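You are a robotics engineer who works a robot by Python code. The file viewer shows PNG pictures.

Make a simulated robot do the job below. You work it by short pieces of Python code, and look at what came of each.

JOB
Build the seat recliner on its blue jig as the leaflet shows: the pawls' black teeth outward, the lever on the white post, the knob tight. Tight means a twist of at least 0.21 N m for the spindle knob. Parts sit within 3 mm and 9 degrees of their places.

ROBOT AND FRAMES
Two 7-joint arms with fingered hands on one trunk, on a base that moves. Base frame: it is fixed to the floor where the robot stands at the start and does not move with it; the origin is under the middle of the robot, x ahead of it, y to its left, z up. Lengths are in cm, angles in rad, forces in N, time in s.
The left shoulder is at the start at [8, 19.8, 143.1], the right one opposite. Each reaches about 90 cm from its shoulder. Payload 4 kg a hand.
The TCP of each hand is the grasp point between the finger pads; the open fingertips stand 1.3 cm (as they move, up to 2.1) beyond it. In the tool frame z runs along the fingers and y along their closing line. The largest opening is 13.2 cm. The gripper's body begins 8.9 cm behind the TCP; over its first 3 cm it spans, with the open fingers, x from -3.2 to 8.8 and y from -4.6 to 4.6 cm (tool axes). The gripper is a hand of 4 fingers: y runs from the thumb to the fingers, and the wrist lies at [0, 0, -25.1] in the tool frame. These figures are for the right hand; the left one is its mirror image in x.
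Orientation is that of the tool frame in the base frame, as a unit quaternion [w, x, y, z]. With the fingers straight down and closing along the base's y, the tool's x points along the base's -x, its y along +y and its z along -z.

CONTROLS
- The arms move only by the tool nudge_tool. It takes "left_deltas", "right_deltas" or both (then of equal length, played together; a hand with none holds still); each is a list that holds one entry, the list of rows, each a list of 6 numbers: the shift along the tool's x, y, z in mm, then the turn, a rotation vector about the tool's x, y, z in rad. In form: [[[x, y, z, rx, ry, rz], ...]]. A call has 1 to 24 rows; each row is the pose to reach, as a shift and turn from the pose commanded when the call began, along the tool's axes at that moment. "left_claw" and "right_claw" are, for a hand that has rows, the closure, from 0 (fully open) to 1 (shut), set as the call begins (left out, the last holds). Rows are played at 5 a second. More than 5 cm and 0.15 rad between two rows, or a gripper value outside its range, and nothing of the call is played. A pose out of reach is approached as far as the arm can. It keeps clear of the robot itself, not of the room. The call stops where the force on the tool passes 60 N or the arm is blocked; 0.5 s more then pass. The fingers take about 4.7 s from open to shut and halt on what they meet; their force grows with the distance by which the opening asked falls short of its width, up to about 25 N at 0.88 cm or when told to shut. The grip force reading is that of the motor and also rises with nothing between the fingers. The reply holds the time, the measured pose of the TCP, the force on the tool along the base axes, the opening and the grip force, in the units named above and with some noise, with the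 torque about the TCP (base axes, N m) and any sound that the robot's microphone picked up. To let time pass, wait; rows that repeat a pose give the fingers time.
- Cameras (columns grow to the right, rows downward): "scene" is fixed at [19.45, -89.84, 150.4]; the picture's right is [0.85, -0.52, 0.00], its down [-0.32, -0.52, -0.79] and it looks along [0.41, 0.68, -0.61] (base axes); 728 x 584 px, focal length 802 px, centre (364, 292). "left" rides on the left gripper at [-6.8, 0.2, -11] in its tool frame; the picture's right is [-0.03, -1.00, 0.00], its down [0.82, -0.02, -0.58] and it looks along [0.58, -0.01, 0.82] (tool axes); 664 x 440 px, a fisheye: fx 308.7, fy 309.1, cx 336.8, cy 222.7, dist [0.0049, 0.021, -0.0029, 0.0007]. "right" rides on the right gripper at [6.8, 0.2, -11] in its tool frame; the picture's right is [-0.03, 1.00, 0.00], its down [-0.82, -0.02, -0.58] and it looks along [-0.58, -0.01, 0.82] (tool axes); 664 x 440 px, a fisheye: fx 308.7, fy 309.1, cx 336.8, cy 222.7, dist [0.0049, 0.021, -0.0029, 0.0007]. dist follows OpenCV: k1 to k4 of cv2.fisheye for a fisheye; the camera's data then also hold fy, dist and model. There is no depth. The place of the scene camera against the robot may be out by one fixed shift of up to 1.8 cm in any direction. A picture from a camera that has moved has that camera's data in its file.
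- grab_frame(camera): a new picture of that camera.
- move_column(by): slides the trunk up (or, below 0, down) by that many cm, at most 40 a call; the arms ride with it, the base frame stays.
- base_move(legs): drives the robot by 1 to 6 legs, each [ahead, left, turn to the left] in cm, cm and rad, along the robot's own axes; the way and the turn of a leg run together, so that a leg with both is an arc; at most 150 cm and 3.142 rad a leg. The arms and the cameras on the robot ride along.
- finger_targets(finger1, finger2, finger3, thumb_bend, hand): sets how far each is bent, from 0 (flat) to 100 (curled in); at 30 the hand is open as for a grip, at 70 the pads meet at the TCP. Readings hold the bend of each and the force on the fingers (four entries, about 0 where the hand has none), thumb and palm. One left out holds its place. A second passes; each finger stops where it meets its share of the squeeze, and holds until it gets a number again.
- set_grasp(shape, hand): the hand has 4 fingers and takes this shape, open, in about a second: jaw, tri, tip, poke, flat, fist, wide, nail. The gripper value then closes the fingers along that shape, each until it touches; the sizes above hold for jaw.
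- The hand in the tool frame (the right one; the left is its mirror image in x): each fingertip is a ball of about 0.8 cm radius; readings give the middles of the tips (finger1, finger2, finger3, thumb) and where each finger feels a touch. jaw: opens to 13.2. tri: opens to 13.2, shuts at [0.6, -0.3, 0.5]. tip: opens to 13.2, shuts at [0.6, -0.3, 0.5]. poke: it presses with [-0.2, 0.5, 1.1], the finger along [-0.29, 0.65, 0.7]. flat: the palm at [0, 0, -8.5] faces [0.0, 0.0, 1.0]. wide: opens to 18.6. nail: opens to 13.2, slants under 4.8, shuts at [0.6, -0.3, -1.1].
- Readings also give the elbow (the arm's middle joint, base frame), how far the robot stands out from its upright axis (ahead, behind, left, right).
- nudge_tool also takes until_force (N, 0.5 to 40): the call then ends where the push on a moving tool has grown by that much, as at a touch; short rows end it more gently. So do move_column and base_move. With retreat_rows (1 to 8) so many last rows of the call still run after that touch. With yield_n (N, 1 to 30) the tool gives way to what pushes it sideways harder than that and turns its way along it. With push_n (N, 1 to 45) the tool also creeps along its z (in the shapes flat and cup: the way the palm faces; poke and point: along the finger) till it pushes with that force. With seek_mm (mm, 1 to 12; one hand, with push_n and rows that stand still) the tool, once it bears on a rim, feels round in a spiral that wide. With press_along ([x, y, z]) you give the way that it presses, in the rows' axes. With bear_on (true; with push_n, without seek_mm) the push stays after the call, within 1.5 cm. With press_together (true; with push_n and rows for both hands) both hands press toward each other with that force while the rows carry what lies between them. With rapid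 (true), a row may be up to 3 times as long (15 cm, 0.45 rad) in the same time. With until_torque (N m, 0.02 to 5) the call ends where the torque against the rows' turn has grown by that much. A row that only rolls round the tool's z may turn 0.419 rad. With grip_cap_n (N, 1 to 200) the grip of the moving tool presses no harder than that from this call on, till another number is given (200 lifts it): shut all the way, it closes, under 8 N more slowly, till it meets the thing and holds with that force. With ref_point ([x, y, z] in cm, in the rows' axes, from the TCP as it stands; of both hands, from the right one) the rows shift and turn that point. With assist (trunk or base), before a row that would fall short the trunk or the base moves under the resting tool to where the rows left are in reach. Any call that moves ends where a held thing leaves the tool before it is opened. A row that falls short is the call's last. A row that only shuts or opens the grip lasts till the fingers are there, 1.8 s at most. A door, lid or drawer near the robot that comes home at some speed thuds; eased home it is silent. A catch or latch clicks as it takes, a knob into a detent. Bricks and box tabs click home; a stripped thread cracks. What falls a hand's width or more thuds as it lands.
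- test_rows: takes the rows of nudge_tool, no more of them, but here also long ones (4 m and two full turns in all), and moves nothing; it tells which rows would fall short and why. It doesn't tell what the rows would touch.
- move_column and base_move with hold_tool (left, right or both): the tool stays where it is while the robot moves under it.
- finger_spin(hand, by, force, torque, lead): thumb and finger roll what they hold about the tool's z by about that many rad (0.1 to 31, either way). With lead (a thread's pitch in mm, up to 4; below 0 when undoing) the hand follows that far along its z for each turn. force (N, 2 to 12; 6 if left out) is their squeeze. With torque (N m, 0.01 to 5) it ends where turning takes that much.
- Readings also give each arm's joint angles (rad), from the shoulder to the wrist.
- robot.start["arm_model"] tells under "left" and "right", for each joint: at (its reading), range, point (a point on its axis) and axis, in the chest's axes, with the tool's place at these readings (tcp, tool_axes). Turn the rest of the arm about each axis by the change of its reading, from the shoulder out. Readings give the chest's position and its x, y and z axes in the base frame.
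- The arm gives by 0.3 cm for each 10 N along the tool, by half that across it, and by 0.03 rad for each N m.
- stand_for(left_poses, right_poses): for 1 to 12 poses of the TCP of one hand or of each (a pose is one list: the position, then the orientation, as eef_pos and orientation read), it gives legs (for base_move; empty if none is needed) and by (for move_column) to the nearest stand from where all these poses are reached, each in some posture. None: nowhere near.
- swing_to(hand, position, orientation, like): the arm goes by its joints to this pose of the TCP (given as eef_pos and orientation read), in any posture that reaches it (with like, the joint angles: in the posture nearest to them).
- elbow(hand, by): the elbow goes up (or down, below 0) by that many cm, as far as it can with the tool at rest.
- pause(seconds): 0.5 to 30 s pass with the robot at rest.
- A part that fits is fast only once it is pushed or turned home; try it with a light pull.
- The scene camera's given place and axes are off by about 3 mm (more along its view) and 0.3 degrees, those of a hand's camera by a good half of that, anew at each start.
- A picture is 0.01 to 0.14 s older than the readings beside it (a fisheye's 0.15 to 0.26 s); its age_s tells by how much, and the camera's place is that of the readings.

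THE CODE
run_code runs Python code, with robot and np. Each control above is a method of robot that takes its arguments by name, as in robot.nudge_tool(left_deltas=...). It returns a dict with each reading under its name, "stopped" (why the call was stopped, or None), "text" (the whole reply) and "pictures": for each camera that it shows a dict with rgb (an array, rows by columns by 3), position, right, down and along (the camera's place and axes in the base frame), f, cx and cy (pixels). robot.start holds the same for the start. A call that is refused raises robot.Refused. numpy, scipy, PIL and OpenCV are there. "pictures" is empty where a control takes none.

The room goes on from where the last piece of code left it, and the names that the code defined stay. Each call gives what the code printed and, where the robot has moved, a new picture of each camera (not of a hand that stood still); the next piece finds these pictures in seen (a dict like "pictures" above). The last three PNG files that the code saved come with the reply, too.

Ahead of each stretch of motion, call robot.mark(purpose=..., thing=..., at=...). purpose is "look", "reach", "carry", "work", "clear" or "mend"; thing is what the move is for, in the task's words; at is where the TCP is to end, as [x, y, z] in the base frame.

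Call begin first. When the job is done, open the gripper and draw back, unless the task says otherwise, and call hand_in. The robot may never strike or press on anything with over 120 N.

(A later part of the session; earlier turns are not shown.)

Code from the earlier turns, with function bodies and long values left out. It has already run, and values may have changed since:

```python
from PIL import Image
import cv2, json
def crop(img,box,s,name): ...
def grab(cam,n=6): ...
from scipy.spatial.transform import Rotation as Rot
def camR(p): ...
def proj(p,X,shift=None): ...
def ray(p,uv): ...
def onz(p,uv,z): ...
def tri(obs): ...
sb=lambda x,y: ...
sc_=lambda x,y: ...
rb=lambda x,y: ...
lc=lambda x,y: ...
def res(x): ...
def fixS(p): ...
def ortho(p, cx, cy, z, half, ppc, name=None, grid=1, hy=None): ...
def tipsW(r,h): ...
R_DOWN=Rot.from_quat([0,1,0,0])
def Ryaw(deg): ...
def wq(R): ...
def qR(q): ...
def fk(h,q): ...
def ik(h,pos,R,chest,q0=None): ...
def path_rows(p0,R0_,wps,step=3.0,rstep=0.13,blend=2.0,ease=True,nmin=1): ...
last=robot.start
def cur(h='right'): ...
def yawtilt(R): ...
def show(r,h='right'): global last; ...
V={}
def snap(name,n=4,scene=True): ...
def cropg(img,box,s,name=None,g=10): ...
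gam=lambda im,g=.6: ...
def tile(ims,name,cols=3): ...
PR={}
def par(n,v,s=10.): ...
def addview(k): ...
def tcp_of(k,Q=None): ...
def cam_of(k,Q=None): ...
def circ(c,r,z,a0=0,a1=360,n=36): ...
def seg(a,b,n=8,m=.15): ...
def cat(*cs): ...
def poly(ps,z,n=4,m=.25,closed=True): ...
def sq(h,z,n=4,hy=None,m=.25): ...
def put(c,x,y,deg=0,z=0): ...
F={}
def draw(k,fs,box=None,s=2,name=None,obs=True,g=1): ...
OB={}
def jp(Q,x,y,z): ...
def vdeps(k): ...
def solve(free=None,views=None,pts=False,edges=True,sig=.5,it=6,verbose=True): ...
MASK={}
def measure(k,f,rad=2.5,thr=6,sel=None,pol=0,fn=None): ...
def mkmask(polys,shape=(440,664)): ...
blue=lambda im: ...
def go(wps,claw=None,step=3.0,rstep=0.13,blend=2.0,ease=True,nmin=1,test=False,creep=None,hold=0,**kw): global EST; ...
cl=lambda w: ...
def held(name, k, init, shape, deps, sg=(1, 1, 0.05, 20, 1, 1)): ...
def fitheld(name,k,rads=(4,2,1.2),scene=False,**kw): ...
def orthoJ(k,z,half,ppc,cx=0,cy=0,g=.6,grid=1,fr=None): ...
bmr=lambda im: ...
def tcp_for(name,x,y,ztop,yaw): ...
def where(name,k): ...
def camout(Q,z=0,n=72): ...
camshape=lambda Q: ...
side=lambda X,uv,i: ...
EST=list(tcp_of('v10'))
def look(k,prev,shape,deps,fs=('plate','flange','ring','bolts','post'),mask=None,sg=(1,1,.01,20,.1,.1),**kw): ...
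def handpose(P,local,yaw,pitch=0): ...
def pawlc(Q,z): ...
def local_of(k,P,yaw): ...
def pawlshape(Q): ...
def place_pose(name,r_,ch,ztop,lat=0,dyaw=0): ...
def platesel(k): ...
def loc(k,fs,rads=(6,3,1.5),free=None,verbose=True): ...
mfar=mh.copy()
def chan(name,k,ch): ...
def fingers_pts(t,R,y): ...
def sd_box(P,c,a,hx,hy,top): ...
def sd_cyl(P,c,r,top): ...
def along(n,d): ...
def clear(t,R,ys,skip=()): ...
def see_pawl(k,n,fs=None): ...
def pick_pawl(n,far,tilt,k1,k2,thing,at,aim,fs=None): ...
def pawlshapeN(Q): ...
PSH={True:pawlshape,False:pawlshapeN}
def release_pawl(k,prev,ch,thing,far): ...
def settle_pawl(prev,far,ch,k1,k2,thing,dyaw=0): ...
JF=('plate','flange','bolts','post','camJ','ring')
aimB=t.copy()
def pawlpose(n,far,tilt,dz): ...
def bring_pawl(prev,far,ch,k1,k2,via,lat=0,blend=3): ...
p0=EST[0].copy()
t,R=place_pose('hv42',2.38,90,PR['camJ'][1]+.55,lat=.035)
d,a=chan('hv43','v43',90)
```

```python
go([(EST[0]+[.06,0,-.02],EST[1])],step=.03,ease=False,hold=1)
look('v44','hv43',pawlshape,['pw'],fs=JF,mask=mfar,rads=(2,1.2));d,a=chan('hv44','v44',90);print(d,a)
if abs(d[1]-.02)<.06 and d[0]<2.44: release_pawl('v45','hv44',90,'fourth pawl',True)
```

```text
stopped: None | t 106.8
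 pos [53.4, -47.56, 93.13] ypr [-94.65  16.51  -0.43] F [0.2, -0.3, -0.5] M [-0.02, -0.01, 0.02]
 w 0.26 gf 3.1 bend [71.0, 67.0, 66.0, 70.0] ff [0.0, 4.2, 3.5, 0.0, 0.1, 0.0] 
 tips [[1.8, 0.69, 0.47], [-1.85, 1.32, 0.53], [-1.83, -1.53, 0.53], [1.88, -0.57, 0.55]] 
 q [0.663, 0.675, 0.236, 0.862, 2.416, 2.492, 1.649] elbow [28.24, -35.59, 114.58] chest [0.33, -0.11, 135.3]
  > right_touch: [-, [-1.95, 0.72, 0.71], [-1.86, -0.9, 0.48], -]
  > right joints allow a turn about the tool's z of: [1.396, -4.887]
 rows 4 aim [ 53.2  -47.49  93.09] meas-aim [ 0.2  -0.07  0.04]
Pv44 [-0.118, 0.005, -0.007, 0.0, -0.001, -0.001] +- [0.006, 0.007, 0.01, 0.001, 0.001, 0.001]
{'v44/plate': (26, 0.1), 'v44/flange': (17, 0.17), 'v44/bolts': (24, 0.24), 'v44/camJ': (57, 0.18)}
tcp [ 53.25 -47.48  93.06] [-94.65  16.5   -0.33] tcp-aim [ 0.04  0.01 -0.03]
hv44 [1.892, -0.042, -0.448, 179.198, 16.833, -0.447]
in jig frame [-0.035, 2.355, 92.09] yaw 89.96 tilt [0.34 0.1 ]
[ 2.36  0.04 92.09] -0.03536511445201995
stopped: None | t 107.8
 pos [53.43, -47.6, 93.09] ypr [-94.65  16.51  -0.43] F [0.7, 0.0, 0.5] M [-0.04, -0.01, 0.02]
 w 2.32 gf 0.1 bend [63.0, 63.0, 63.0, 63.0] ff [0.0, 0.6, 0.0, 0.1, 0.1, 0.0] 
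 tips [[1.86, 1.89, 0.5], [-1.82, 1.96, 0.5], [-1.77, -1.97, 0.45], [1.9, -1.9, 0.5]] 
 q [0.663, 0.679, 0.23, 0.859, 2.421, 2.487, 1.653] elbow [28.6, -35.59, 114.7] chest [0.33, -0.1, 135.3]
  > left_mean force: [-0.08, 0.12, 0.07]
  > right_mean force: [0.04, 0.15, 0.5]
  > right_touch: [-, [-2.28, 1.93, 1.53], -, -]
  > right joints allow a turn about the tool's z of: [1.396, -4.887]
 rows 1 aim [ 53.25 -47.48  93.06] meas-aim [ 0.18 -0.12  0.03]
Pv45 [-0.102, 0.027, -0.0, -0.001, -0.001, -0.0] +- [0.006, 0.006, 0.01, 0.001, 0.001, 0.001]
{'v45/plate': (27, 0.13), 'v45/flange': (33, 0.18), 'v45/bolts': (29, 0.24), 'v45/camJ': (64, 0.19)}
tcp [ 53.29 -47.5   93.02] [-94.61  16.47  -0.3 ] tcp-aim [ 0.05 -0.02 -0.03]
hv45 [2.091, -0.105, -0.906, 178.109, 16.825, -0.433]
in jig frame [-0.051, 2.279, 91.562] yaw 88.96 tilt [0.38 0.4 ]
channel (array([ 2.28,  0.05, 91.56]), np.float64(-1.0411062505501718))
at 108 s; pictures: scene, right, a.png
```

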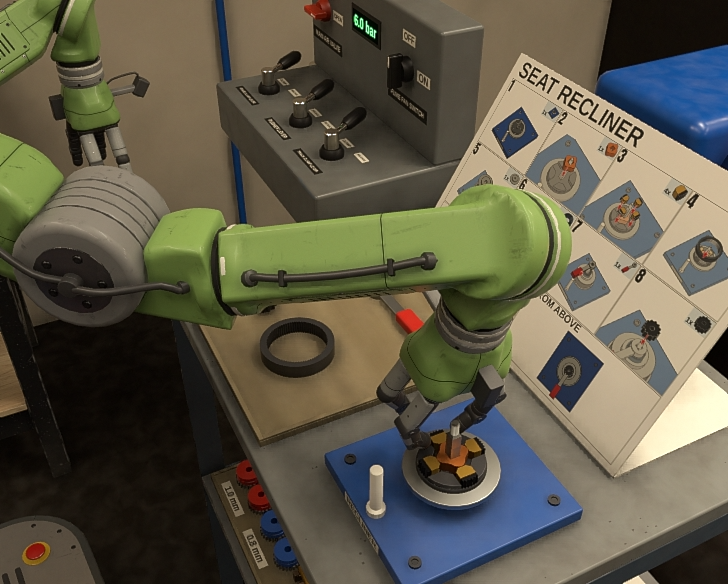

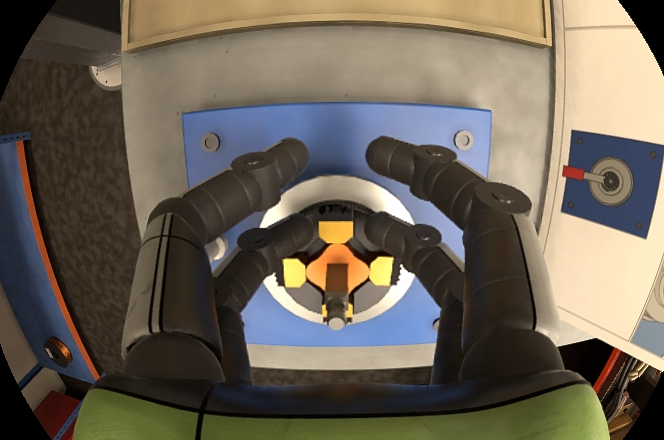

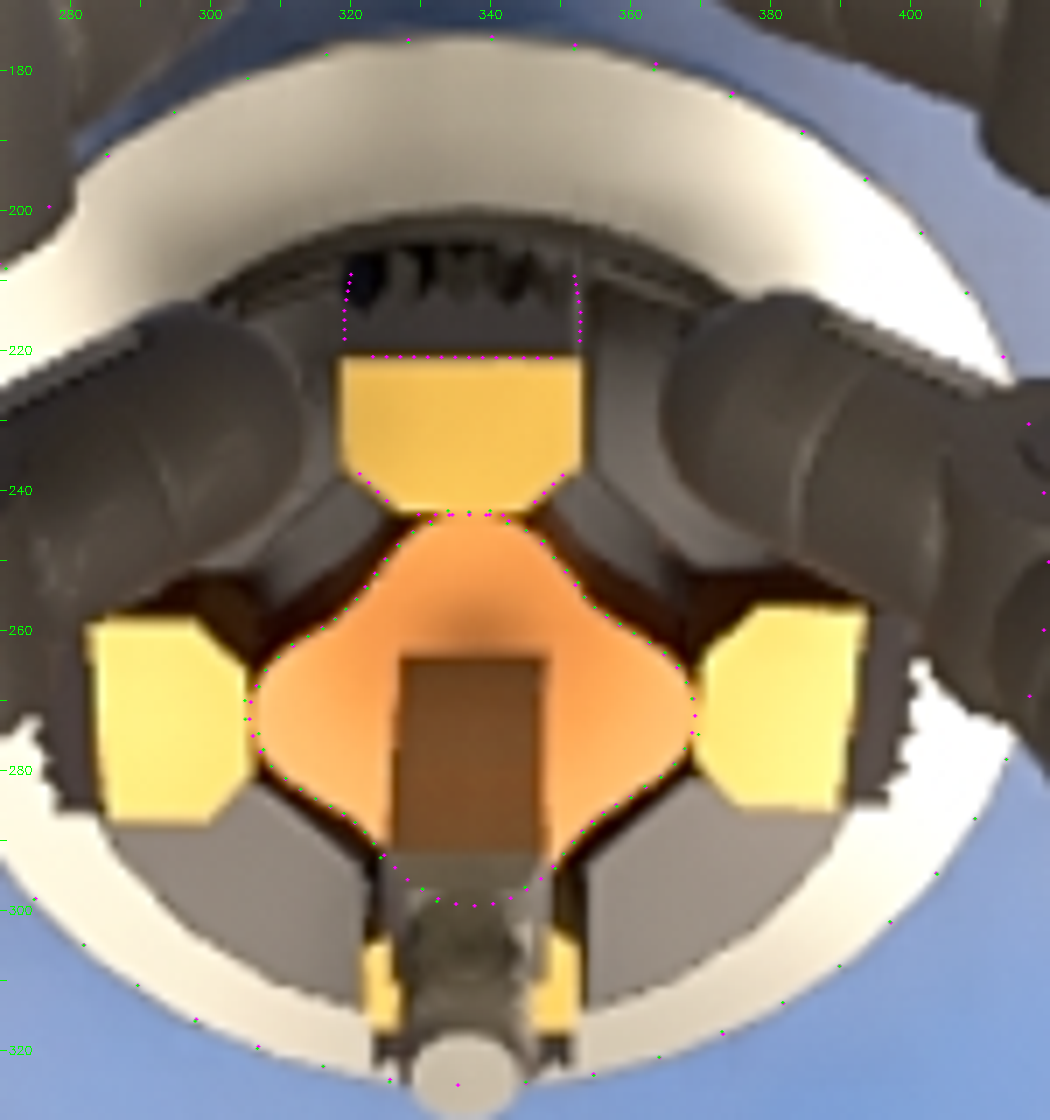

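```python
def ringpose(dz): return handpose([*PR['ring'][:2],PR['ring'][3]-.5+dz],[0,.05,-.48],-45)
t,R=ringpose(3.0);p0=EST[0].copy();aim=t.copy()
robot.mark(purpose='reach',thing='toothed ring',at=[float(v) for v in ringpose(0)[0]])
w=[(p0+[0,0,2.5],EST[1]),(p0+[-.7,4,4.2],None),(t+[.2,-1.5,2.5],R),(t,R)]
r=go(w,claw=cl(9.4),step=2.0,blend=2.5)
def automask(k):
    t,R=tcp_of(k);p=cam_of(k);m=np.zeros((440,664),np.uint8);m[372:]=1
    for tp in V[k]['tips']:
        s=np.sign(tp[1]);y=abs(tp[1]);u=np.clip((y-2.1)/5.3,-.3,1)
        ch=[tp,[tp[0],s*(y+1.55-1.1*u),-1.1-.6*u],[tp[0],s*(4.9+2.6*u),-4.1-.9*u],[tp[0],s*3.2,-8.6]]
        for a,b in zip(ch[:-1],ch[1:]):
            for f in np.linspace(0,1,14):
                X=t+R.apply(np.array(a)*(1-f)+np.array(b)*f);uv=proj(p,X);rr=(1.0 if a is ch[0] and f<.6 else 1.35)*330/np.linalg.norm(X-p['position'])
                cv2.circle(m,(int(uv[0]),int(uv[1])),int(rr),1,-1)
    return m
snap('v46');addview('v46');MASK['v46']=automask('v46')
loc('v46',['ring','cover','lever','knob','plate','flange','bolts'],rads=(5,3,1.5));EST[:]=tcp_of('v46');print(EST[0],aim)
im=draw('v46',['ring','cover','lever','knob','plate','flange','bolts'],None,2,g=.7)
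cs_,_=cv2.findContours(cv2.resize(MASK['v46'],None,fx=2,fy=2,interpolation=0),1,1);cv2.drawContours(im,cs_,-1,(0,255,255),1);Image.fromarray(im).save('a.png')
im=orthoJ('v46_s',PR['camJ'][1],4,110);cv2.circle(im,(440,440),int(3.4*110),(255,0,0),1);Image.fromarray(im).save('b.png')
```

```text
stopped: None | t 111.9
 pos [49.79, -26.62, 91.62] ypr [-45.43   0.13   0.32] F [-0.1, 0.3, -0.1] M [-0.04, -0.01, 0.02]
 w 9.17 gf 0.0 bend [42.0, 41.0, 42.0, 43.0] ff [0.0, 0.0, 0.0, 0.1, 0.1, 0.0] 
 tips [[1.77, 5.43, 0.59], [-1.8, 5.54, 0.55], [-1.73, -5.54, 0.46], [1.89, -5.48, 0.47]] 
 q [0.168, -0.051, 0.752, 1.279, 2.073, 2.611, 1.122] elbow [20.73, -21.55, 108.07] chest [0.33, -0.02, 135.32]
  > right joints allow a turn about the tool's z of: [2.094, -4.538]
 rows 15 aim [ 49.48 -26.67  91.58] meas-aim [0.31 0.05 0.04]
Pv46 [-0.05, 0.063, -0.043, -0.002, 0.001, 0.002] +- [0.006, 0.006, 0.011, 0.001, 0.001, 0.001]
{'v46/ring': (43, 0.11), 'v46/cover': (47, 0.11), 'v46/knob': (12, 0.11), 'v46/bolts': (7, 0.36)}
[ 49.71 -26.51  91.66] [ 49.48 -26.67  91.58]
at 112 s; pictures: scene, right, a.png, b.png
```

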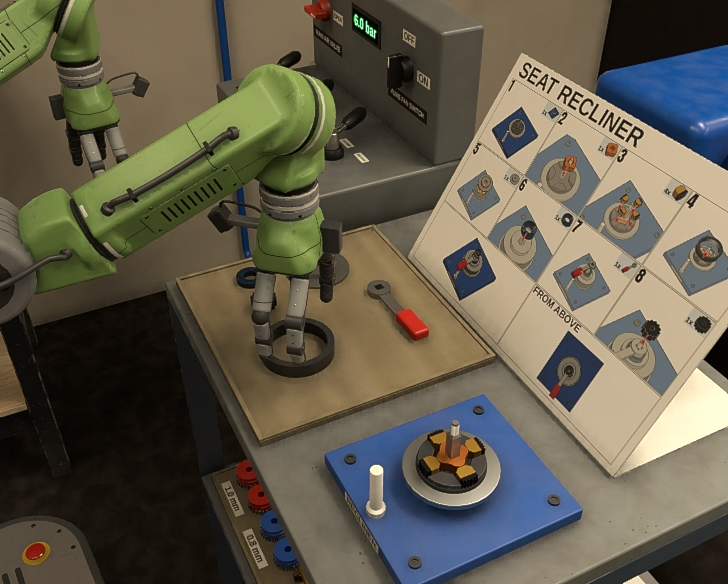

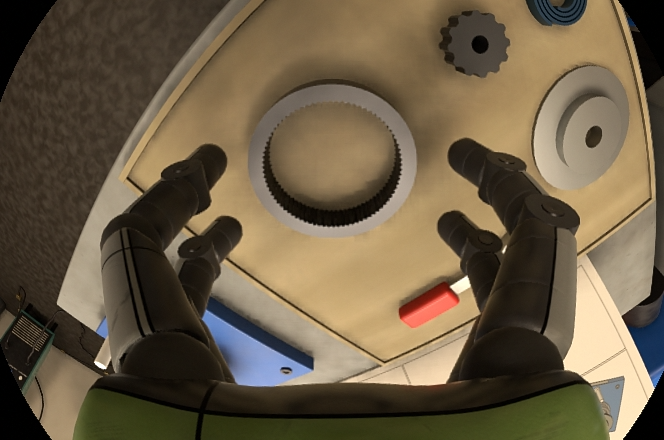

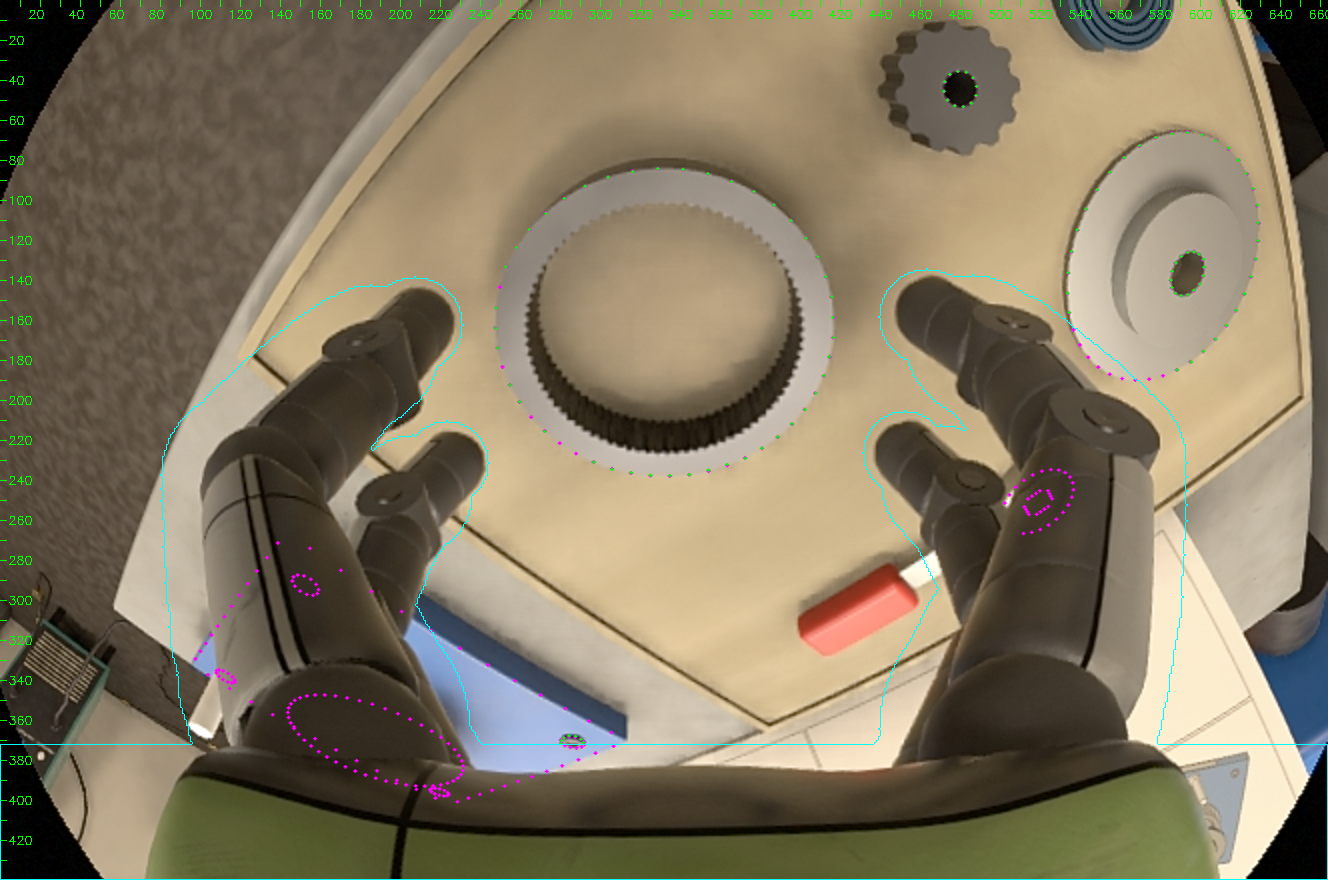

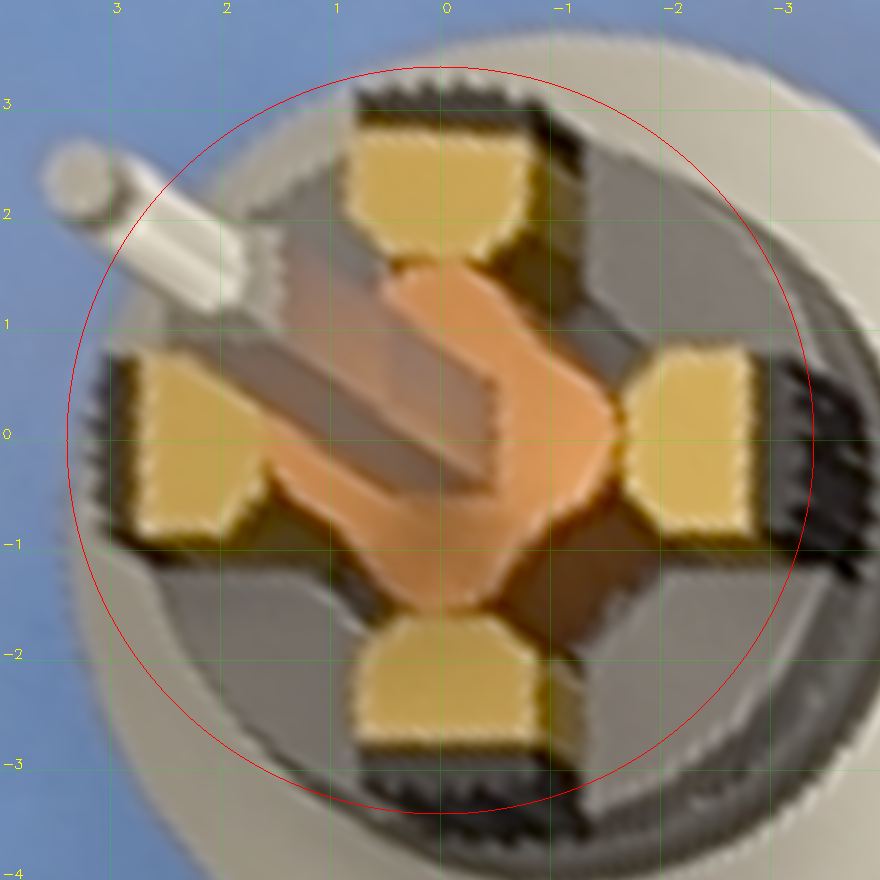

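```python
EST[0]=(EST[0]+aim)/2
t,R=ringpose(0)
go([(t+[0,0,1.8],R),(t,R)],step=.5,blend=.5,until_force=3)
RF=['cover','lever','knob']
def see(k,fs,rads=(4,2,1.2),verbose=False):
    snap(k);addview(k);MASK[k]=automask(k);loc(k,fs,rads=rads,verbose=verbose);print(k,'tcp',np.round(tcp_of(k)[0],2),yawtilt(tcp_of(k)[1]),'tcp-aim',tcp_of(k)[0]-EST[0]);EST[:]=tcp_of(k)
def inhand(k,init,shape,deps,sg=(1,1,.01,20,.1,.1),**kw):
    held('h'+k,k,PR[init] if isinstance(init,str) else init,shape,deps,sg=sg)
    kw0=dict(kw);s0=kw0.pop('sel',None);m=MASK[k] if kw0.pop('mask',True) else np.zeros((440,664))
    fitheld('h'+k,k,sel=lambda X,uv,i:not m[int(uv[1]),int(uv[0])] and (s0 is None or s0(X,uv,i)),**kw0);where('h'+k,k)
    im=draw(k,['h'+k]+[f for kk,f in OB if kk==k],(170,40,510,320),3.6,'a.png',g=.7);OB.pop((k,'h'+k));OB.pop((k+'_s','h'+k),None);return im
see('v47',RF+['ring'])
e=t-EST[0];print(e)
go([(EST[0]+e*.6,EST[1])],claw=1,ease=False,hold=4,grip_cap_n=14)
see('v48',RF)
ringshape=lambda Q:circ((0,0),Q['ring'][2],0,n=96)
inhand('v48',local_of('v48',PR['ring'][[0,1,3]],-45),ringshape,['ring'],sg=(1,1,.05,.001,.2,.2),rads=(3,2,1.2))
if min(np.array(last['right_finger forces'])[[0,1,2,4]])>1:
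    robot.mark(purpose='carry',thing='toothed ring',at=[52.9,-51.5,91.6])
    go([(EST[0]+[0,0,2.5],EST[1])],step=.8)
    see('v49',RF)
    inhand('v49','hv48',ringshape,['ring'],sg=(1,1,.2,.001,2,2),rads=(3,2,1.2),scene=True)
```

```text
stopped: None | t 113.8
 pos [49.31, -26.88, 88.58] ypr [-44.77   0.12  -0.3 ] F [-0.1, 1.0, -0.3] M [-0.02, -0.01, -0.02]
 w 9.17 gf 0.0 bend [42.0, 41.0, 42.0, 43.0] ff [0.0, 0.0, 0.1, 0.0, 0.1, 0.0] 
 tips [[1.77, 5.43, 0.59], [-1.8, 5.54, 0.55], [-1.73, -5.54, 0.46], [1.89, -5.48, 0.47]] 
 q [0.169, -0.03, 0.639, 1.312, 2.162, 2.492, 1.204] elbow [19.94, -22.03, 106.77] chest [0.34, -0.03, 135.32]
  > right joints allow a turn about the tool's z of: [1.92, -4.538]
 rows 8 aim [ 49.48 -26.67  88.58] meas-aim [-0.17 -0.21 -0.  ]
v47 tcp [ 49.36 -26.79  88.79] [-44.83   0.21  -0.34] tcp-aim [-0.12 -0.12  0.2 ]
[ 0.12  0.12 -0.2 ]
stopped: None | t 115.3
 pos [49.42, -26.89, 88.58] ypr [-44.77   0.12  -0.3 ] F [0.7, 0.1, -0.4] M [-0.02, 0.02, 0.02]
 w 7.35 gf 14.0 bend [47.0, 48.0, 48.0, 48.0] ff [8.9, 8.2, 8.7, 0.0, 7.4, 0.0] 
 tips [[1.78, 4.47, 0.55], [-1.78, 4.4, 0.49], [-1.82, -4.38, 0.5], [1.95, -4.44, 0.59]] 
 q [0.168, -0.024, 0.632, 1.309, 2.166, 2.485, 1.211] elbow [19.98, -21.75, 106.86] chest [0.36, -0.02, 135.32]
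  > left_mean force: [-0.06, 0.26, -0.06]
  > right_mean force: [0.12, 0.38, -0.18]
  > right_touch: [[1.69, 4.06, 0.59], [-1.64, 3.92, 0.52], [-1.5, -3.91, 0.5], [1.76, -3.97, 0.44]]
  > right joints allow a turn about the tool's z of: [1.92, -4.538]
 rows 5 aim [ 49.43 -26.72  88.66] meas-aim [-0.01 -0.17 -0.08]
v48 tcp [ 49.5  -26.76  88.61] [-44.84   0.14  -0.32] tcp-aim [ 0.07 -0.04 -0.06]
hv48 [-0.1, 0.1, -0.003, -0.159, -0.077, 0.309]
in jig frame [-5.661, 24.471, 88.607] yaw -39.71 tilt [ 0.06 -0.01]
stopped: None | t 116.9
 pos [49.62, -26.71, 90.97] ypr [-44.77   0.12  -0.3 ] F [-0.2, 0.4, -2.2] M [0.02, -0.02, -0.03]
 w 7.25 gf 13.8 bend [48.0, 48.0, 48.0, 48.0] ff [12.5, 11.4, 11.6, 0.0, 11.0, 0.0] 
 tips [[1.78, 4.47, 0.55], [-1.78, 4.4, 0.49], [-1.82, -4.38, 0.5], [1.95, -4.44, 0.59]] 
 q [0.166, -0.051, 0.731, 1.29, 2.077, 2.599, 1.124] elbow [20.21, -21.95, 107.87] chest [0.37, -0.04, 135.32]
  > right_touch: [[1.64, 3.97, 0.48], [-1.58, 3.92, 0.54], [-1.6, -3.88, 0.46], [1.83, -3.81, 0.51]]
  > right joints allow a turn about the tool's z of: [2.094, -4.538]
 rows 6 aim [ 49.5  -26.76  91.11] meas-aim [ 0.12  0.05 -0.14]
v49 tcp [ 49.47 -26.72  90.94] [-44.84   0.16  -0.32] tcp-aim [-0.03  0.04 -0.17]
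hv49 [-0.139, 0.074, 0.048, -0.159, 0.364, 0.497]
in jig frame [-5.741, 24.51, 90.99] yaw -39.72 tilt [0.52 0.17]
at 117 s; pictures: scene, right, a.png
```

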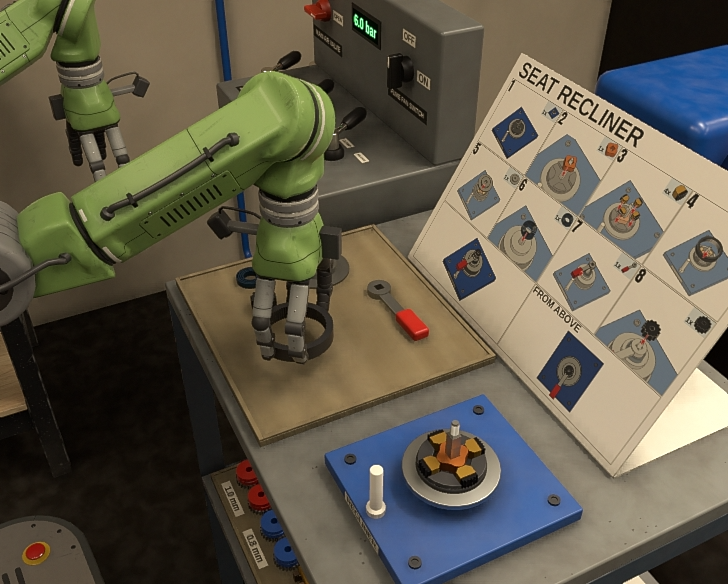

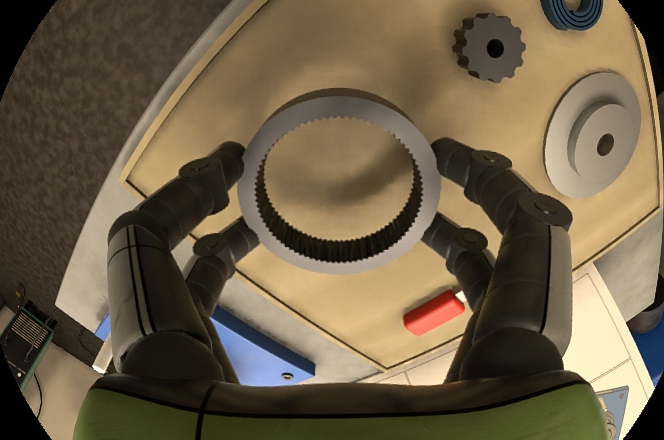

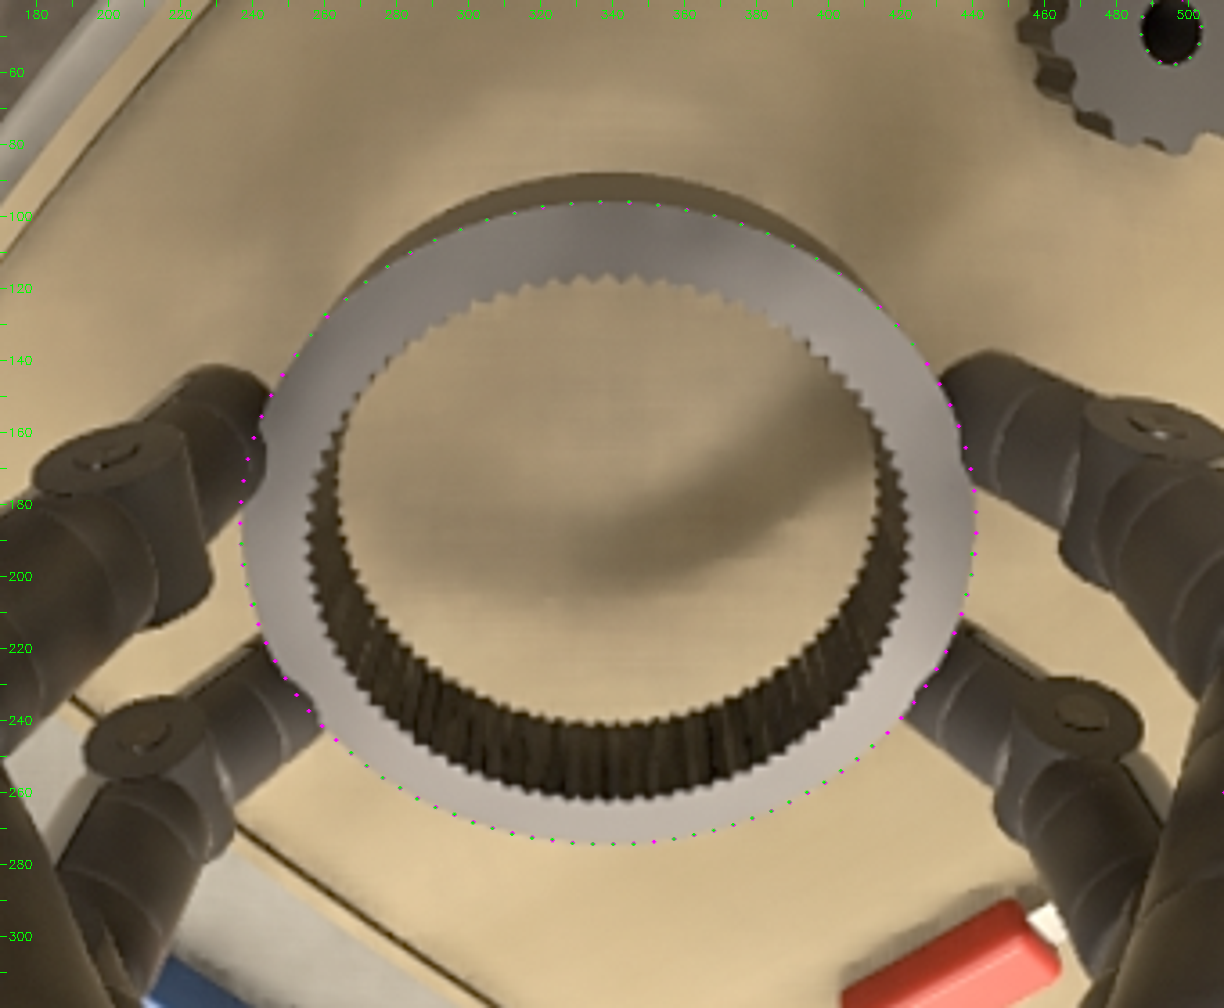

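```python
inhand('v49','hv48',ringshape,['ring'],sg=(1,1,.05,.001,.3,.3),rads=(3,2,1.2))
def center_pose(name,ztop,yaw,dx=0,dy=0):
    h=PR[name];J=PR['jig'];U=Rot.from_euler('z',yaw,degrees=True)*Rot.from_euler('ZYX',h[3:6],degrees=True).inv();return np.array([J[0]+dx,J[1]+dy,ztop])-U.apply(h[:3]),U*R_DOWN
t,R=center_pose('hv49',93.9,-45);p0=EST[0].copy();aim=t.copy()
go([(p0+[1,-8,7.5],None),(t+[0,0,5.3],R),(t,R)],step=2.2,blend=2)
XM=np.zeros((440,664),np.uint8);cv2.ellipse(XM,(339,182),(106,97),0,0,360,1,-1);cv2.ellipse(XM,(339,179),(71,58),0,0,360,0,-1)
def see(k,fs,rads=(4,2,1.2),verbose=False,xm=None):
    snap(k);addview(k);MASK[k]=automask(k)
    m=MASK[k].copy()
    if xm is not None: MASK[k]=m|xm
    loc(k,fs,rads=rads,verbose=verbose);MASK[k]=m;print(k,'tcp',np.round(tcp_of(k)[0],2),yawtilt(tcp_of(k)[1]),'tcp-aim',tcp_of(k)[0]-EST[0]);EST[:]=tcp_of(k)
JF=['plate','flange','bolts','post','camJ','sptop']
see('v50',JF,verbose=True,xm=XM)
inhand('v50','hv49',ringshape,['ring'],sg=(1,1,.05,.001,.3,.3),rads=(3,2,1.2));
```

```text
hv49 [-0.126, 0.073, 0.004, -0.159, -0.085, 0.359]
in jig frame [-5.733, 24.5, 90.945] yaw -39.71 tilt [0.07 0.04]
stopped: None | t 121.3
 pos [52.98, -51.65, 94.0] ypr [-44.82  -0.15  -0.06] F [0.0, 0.4, -2.8] M [-0.01, 0.02, 0.01]
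 w 7.25 gf 14.0 bend [48.0, 48.0, 48.0, 48.0] ff [12.5, 11.5, 11.7, 0.1, 11.2, 0.0] 
 tips [[1.78, 4.47, 0.55], [-1.78, 4.4, 0.49], [-1.82, -4.38, 0.5], [1.95, -4.44, 0.59]] 
 q [0.618, 0.515, 0.48, 0.84, 2.293, 2.313, 0.887] elbow [27.77, -33.95, 115.09] chest [0.25, -0.16, 135.6]
  > right_touch: [[1.73, 4.02, 0.45], [-1.55, 3.9, 0.48], [-1.54, -3.83, 0.48], [1.8, -3.81, 0.52]]
  > right joints allow a turn about the tool's z of: [2.094, -4.014]
 rows 17 aim [ 52.92 -51.65  93.9 ] meas-aim [ 0.06 -0.    0.1 ]
Pv50 [-0.061, -0.042, -0.087, -0.0, 0.0, 0.001] +- [0.004, 0.005, 0.009, 0.001, 0.001, 0.001]
{'v50/plate': (17, 0.17), 'v50/flange': (27, 0.23), 'v50/bolts': (12, 0.3), 'v50/post': (14, 0.16), 'v50/camJ': (62, 0.25), 'v50/sptop': (10, 0.2)}
v50 tcp [ 52.87 -51.67  93.92] [-44.78  -0.16  -0.07] tcp-aim [-0.05 -0.02  0.03]
hv50 [-0.126, 0.072, 0.001, -0.159, -0.047, 0.337]
in jig frame [-0.047, -0.026, 93.924] yaw -39.65 tilt [-0.2   0.26]
at 121 s; pictures: scene, right, a.png
```

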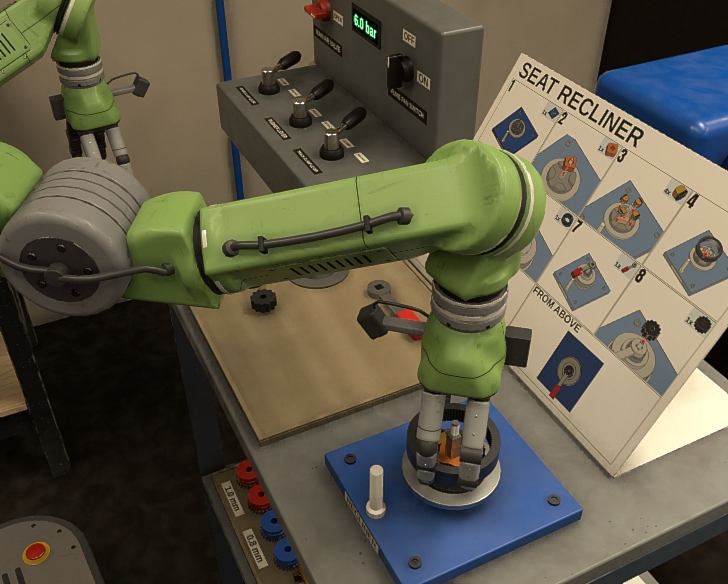

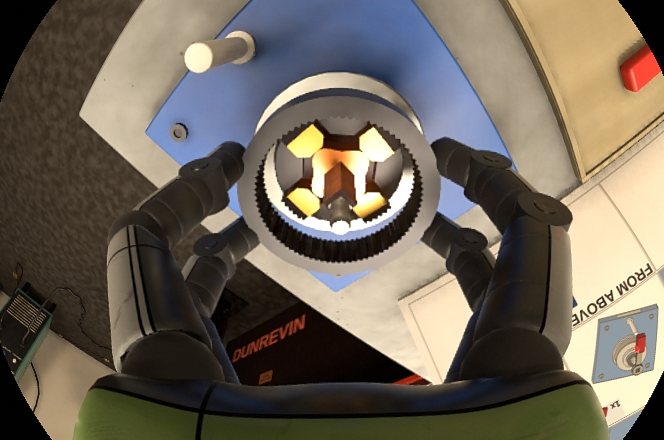

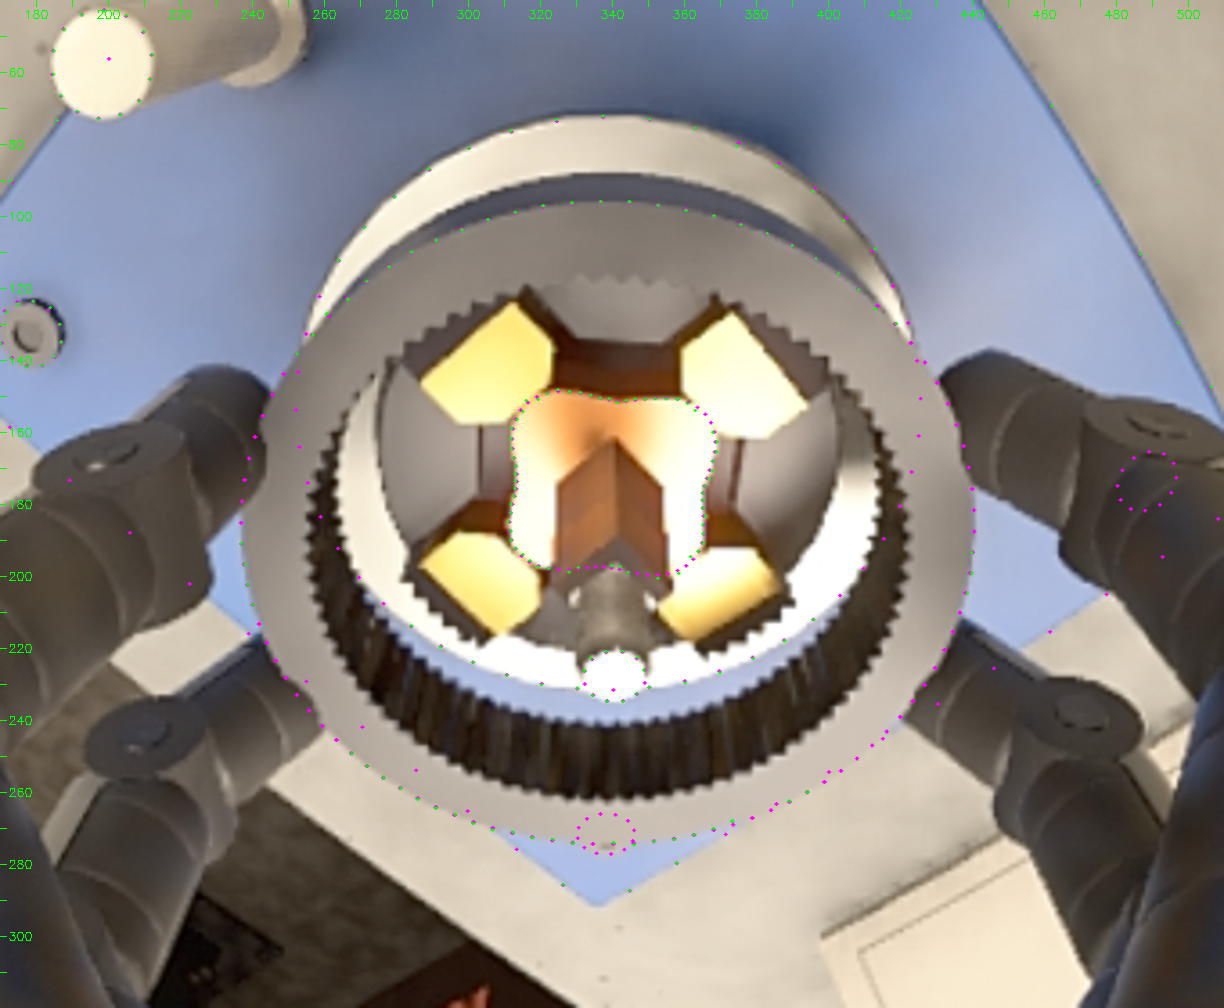

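```python
t,R=center_pose('hv50',91.95,-45);t[:2]=(t[:2]+EST[0][:2])/2
r=go([([t[0],t[1],93.6],EST[1]),(t,EST[1])],step=.2,blend=.1,creep=(.6,.1),until_force=4.5)
see('v51',JF,verbose=True,xm=XM)
inhand('v51','hv50',ringshape,['ring'],sg=(1,1,.05,.001,.6,.6),rads=(3,2,1.2));
```

```text
stopped: None | t 125.1
 pos [52.98, -51.75, 91.67] ypr [-44.82  -0.19  -0.17] F [2.2, 0.3, 1.2] M [-0.09, 0.11, 0.01]
 w 7.29 gf 14.1 bend [48.0, 48.0, 48.0, 48.0] ff [12.7, 11.8, 12.8, 0.0, 11.2, 0.0] 
 tips [[1.78, 4.47, 0.55], [-1.78, 4.4, 0.49], [-1.82, -4.38, 0.5], [1.81, -4.46, 0.46]] 
 q [0.618, 0.531, 0.41, 0.838, 2.351, 2.218, 0.946] elbow [27.79, -33.65, 114.08] chest [0.27, -0.16, 135.61]
  > right_touch: [[1.75, 3.99, 0.46], [-1.64, 3.97, 0.47], [-1.66, -3.84, 0.47], [1.62, -4.0, 0.43]]
  > right joints allow a turn about the tool's z of: [2.094, -4.189]
 rows 18 aim [ 52.9  -51.66  91.35] meas-aim [ 0.08 -0.09  0.32]
Pv51 [-0.053, -0.003, 0.02, 0.001, -0.0, 0.001] +- [0.003, 0.004, 0.007, 0.001, 0.001, 0.001]
{'v51/plate': (23, 0.09), 'v51/flange': (14, 0.33), 'v51/bolts': (24, 0.28), 'v51/post': (14, 0.18), 'v51/camJ': (59, 0.25)}
v51 tcp [ 52.93 -51.63  91.7 ] [-44.8   -0.18  -0.12] tcp-aim [0.03 0.02 0.35]
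hv51 [-0.119, 0.068, 0.007, -0.159, 0.082, 0.392]
in jig frame [0.01, 0.007, 91.703] yaw -39.67 tilt [-0.1   0.27]
at 125 s; pictures: scene, right, a.png
```

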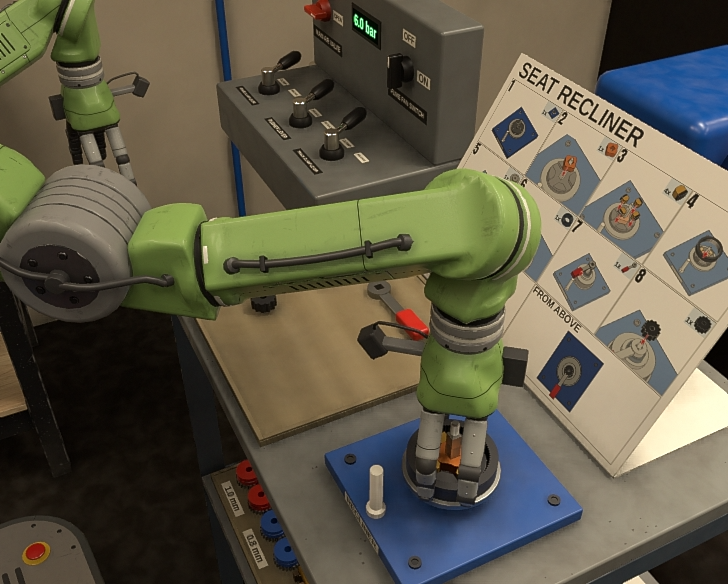

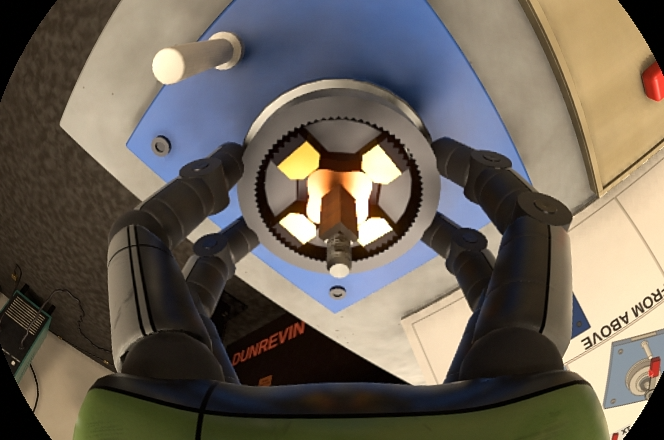

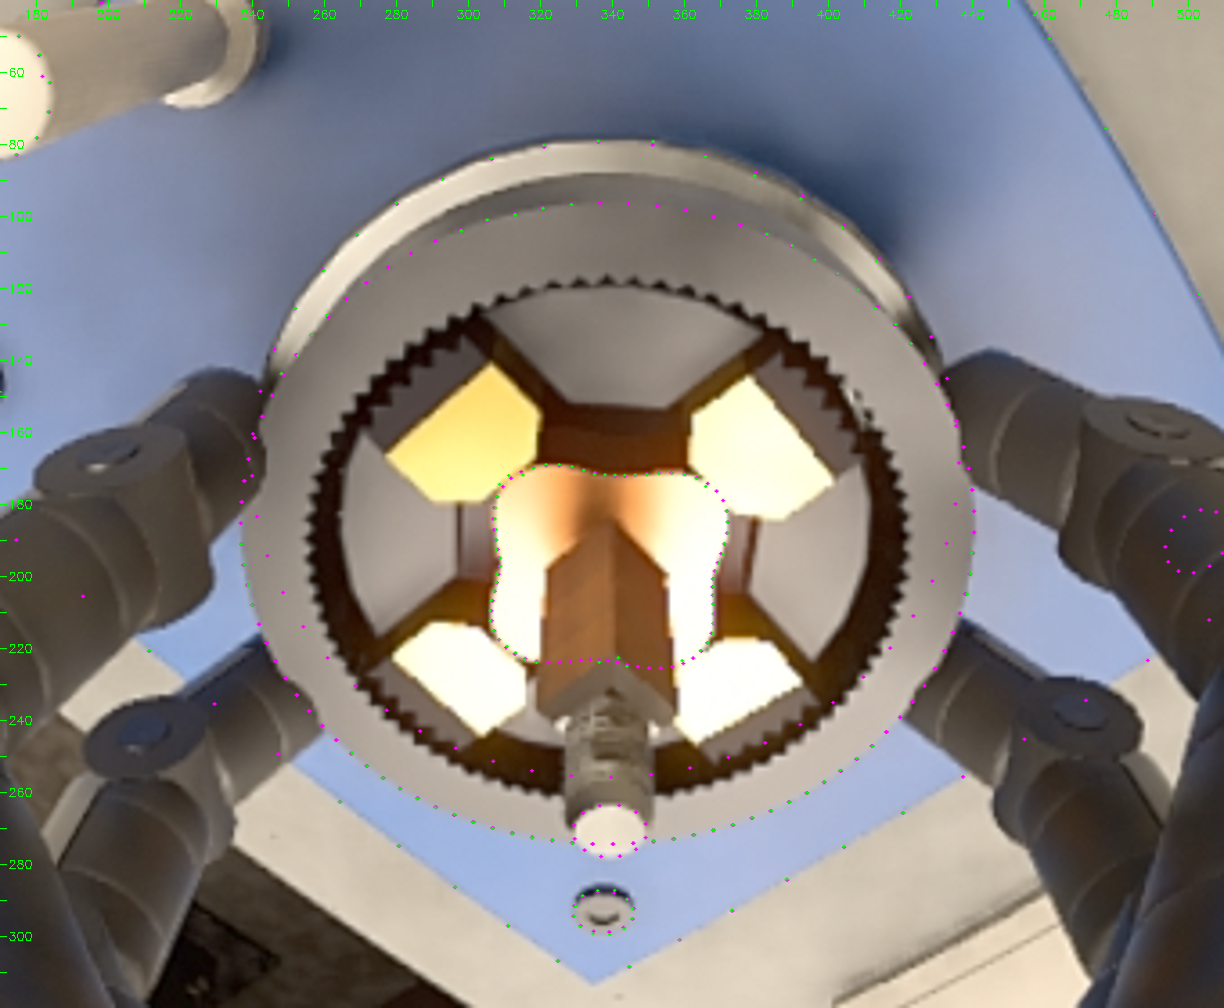

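```python
robot.mark(purpose='clear',thing='toothed ring',at=[54.0,-45.0,99.0])
EST[0]=EST[0]+[0,0,-.3]
p0=EST[0].copy()
go([(p0+[0,0,.25],EST[1])],claw=cl(9.6),ease=False,nmin=3)
p0=EST[0].copy()
go([(p0+[0,0,6.8],EST[1]),([54.0,-45.0,99.0],Ryaw(-45))],claw=0,step=1.6,blend=2)
robot.mark(purpose='reach',thing='cover',at=[59.35,-13.5,88.0])
show(robot.set_grasp(shape='nail',hand='right'))
par('ringJ',[0,0,91.68]);F['ringJ']=(['jig','ring','ringJ'],lambda Q:put(circ(Q['ringJ'],Q['ring'][2],Q['ringJ'][2],n=60),*Q['jig']))
see('v52',['plate','flange','bolts','post','camJ','sptop','lever','cover'],verbose=True)
for rad in(2,1.2):
    for k in('v52','v52_s'): measure(k,'ringJ',rad)
    solve(free=['ringJ'],views=['v52','v52_s'],it=3,verbose=rad<2)
orth=orthoJ('v52',PR['camJ'][1],5,90);Image.fromarray(orth).save('b.png')
t,R=handpose([*PR['cover'][:2],92.3],[0,.05,0],-45);aim=t.copy()
go([(t+[-.5,-3,3.5],R),(t,R)],claw=cl(5.6),step=2.0)
see('v53',['cover','lever','knob'],verbose=True)
cropg(gam(V['v53_s']['rgb']),(250,140,400,300),7,'a.png');
```

```text
stopped: None | t 126.9
 pos [52.97, -51.8, 91.69] ypr [-44.82  -0.15  -0.06] F [0.2, -0.8, -1.1] M [0.0, 0.01, -0.02]
 w 9.5 gf 0.1 bend [41.0, 41.0, 41.0, 42.0] ff [0.1, 0.1, 0.0, 0.0, 0.0, 0.0] 
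 tips [[1.88, 5.55, 0.55], [-1.82, 5.56, 0.6], [-1.85, -5.63, 0.48], [1.9, -5.58, 0.6]] 
 q [0.62, 0.532, 0.41, 0.838, 2.353, 2.22, 0.944] elbow [27.79, -33.65, 114.08] chest [0.26, -0.18, 135.6]
  > right joints allow a turn about the tool's z of: [2.094, -4.014]
 rows 3 aim [ 52.93 -51.63  91.65] meas-aim [ 0.04 -0.17  0.04]
stopped: None | t 129.4
 pos [54.03, -45.08, 99.11] ypr [-44.82  -0.19  -0.17] F [-0.4, -0.2, -0.3] M [0.02, -0.02, 0.02]
 w 13.16 gf 0.0 bend [30.0, 30.0, 30.0, 30.0] ff [0.0, 0.1, 0.1, 0.0, 0.1, 0.0] 
 tips [[1.77, 7.35, 0.7], [-1.8, 7.39, 0.61], [-1.71, -7.44, 0.61], [1.89, -7.45, 0.45]] 
 q [0.503, 0.372, 0.724, 0.881, 2.073, 2.602, 0.785] elbow [28.06, -30.48, 115.6] chest [0.28, -0.16, 135.6]
  > right joints allow a turn about the tool's z of: [2.443, -4.014]
 rows 10 aim [ 54. -45.  99.] meas-aim [ 0.03 -0.08  0.11]
stopped: None | t 130.3
 pos [54.03, -45.08, 99.12] ypr [-44.82  -0.15  -0.06] F [-0.3, 0.1, 0.1] M [-0.03, -0.01, 0.02]
 w 13.16 gf 0.0 bend [30.0, 30.0, 30.0, 30.0] ff [0.0, 0.0, 0.0, 0.0, 0.1, 0.0] 
 tips [[1.77, 7.35, 0.7], [-1.8, 7.39, 0.61], [-1.71, -7.44, 0.61], [1.89, -7.45, 0.45]] 
 q [0.503, 0.374, 0.724, 0.881, 2.075, 2.602, 0.784] elbow [27.76, -30.71, 115.46] chest [0.26, -0.15, 135.6]
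Pv52 [0.006, 0.053, -0.034, 0.001, -0.0, 0.001] +- [0.009, 0.01, 0.01, 0.001, 0.001, 0.0]
{'v52/plate': (28, 0.2), 'v52/flange': (35, 0.21), 'v52/bolts': (36, 0.25), 'v52/post': (14, 0.29), 'v52/camJ': (62, 0.23), 'v52/sptop': (12, 0.1), 'v52/lever': (29, 0.08)}
v52 tcp [ 53.97 -44.95  99.06] [-44.8   -0.14  -0.04] tcp-aim [-0.03  0.05  0.06]
ringJ [-0.016, 0.023, 91.693] +- [0.007, 0.006, 0.01]
{'v52/plate': (28, 0.2), 'v52/flange': (35, 0.21), 'v52/bolts': (36, 0.25), 'v52/post': (14, 0.29), 'v52/camJ': (62, 0.23), 'v52/sptop': (12, 0.1), 'v52/lever': (29, 0.08), 'v52/ringJ': (60, 0.13), 'v52_s/ringJ': (56, 0.1)}
stopped: None | t 134.9
 pos [59.66, -13.52, 92.19] ypr [-45.28   0.11  -0.04] F [-0.3, 0.0, -0.7] M [0.0, 0.01, -0.02]
 w 5.54 gf 0.1 bend [55.0, 55.0, 55.0, 40.0] ff [0.0, 0.1, 0.0, 0.1, 0.0, 0.1] 
 tips [[1.81, 3.53, -0.64], [-1.84, 3.6, -0.6], [-1.82, -3.58, -0.48], [1.77, -3.6, -0.47]] 
 q [-0.119, 0.436, 0.36, 1.098, 2.213, 2.428, 1.548] elbow [29.41, -16.94, 111.08] chest [0.46, 0.01, 135.64]
  > right joints allow a turn about the tool's z of: [1.396, -4.712]
 rows 19 aim [ 59.31 -13.57  92.3 ] meas-aim [ 0.35  0.05 -0.11]
Pv53 [-0.037, 0.06, 0.067, -0.0, 0.001, 0.002] +- [0.009, 0.008, 0.013, 0.001, 0.001, 0.001]
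{'v53/cover': (51, 0.25), 'v53/lever': (36, 0.24), 'v53/knob': (12, 0.2)}
v53 tcp [ 59.52 -13.38  92.35] [-45.15   0.13  -0.11] tcp-aim [0.21 0.19 0.05]
at 135 s; pictures: scene, right, b.png, a.png
```

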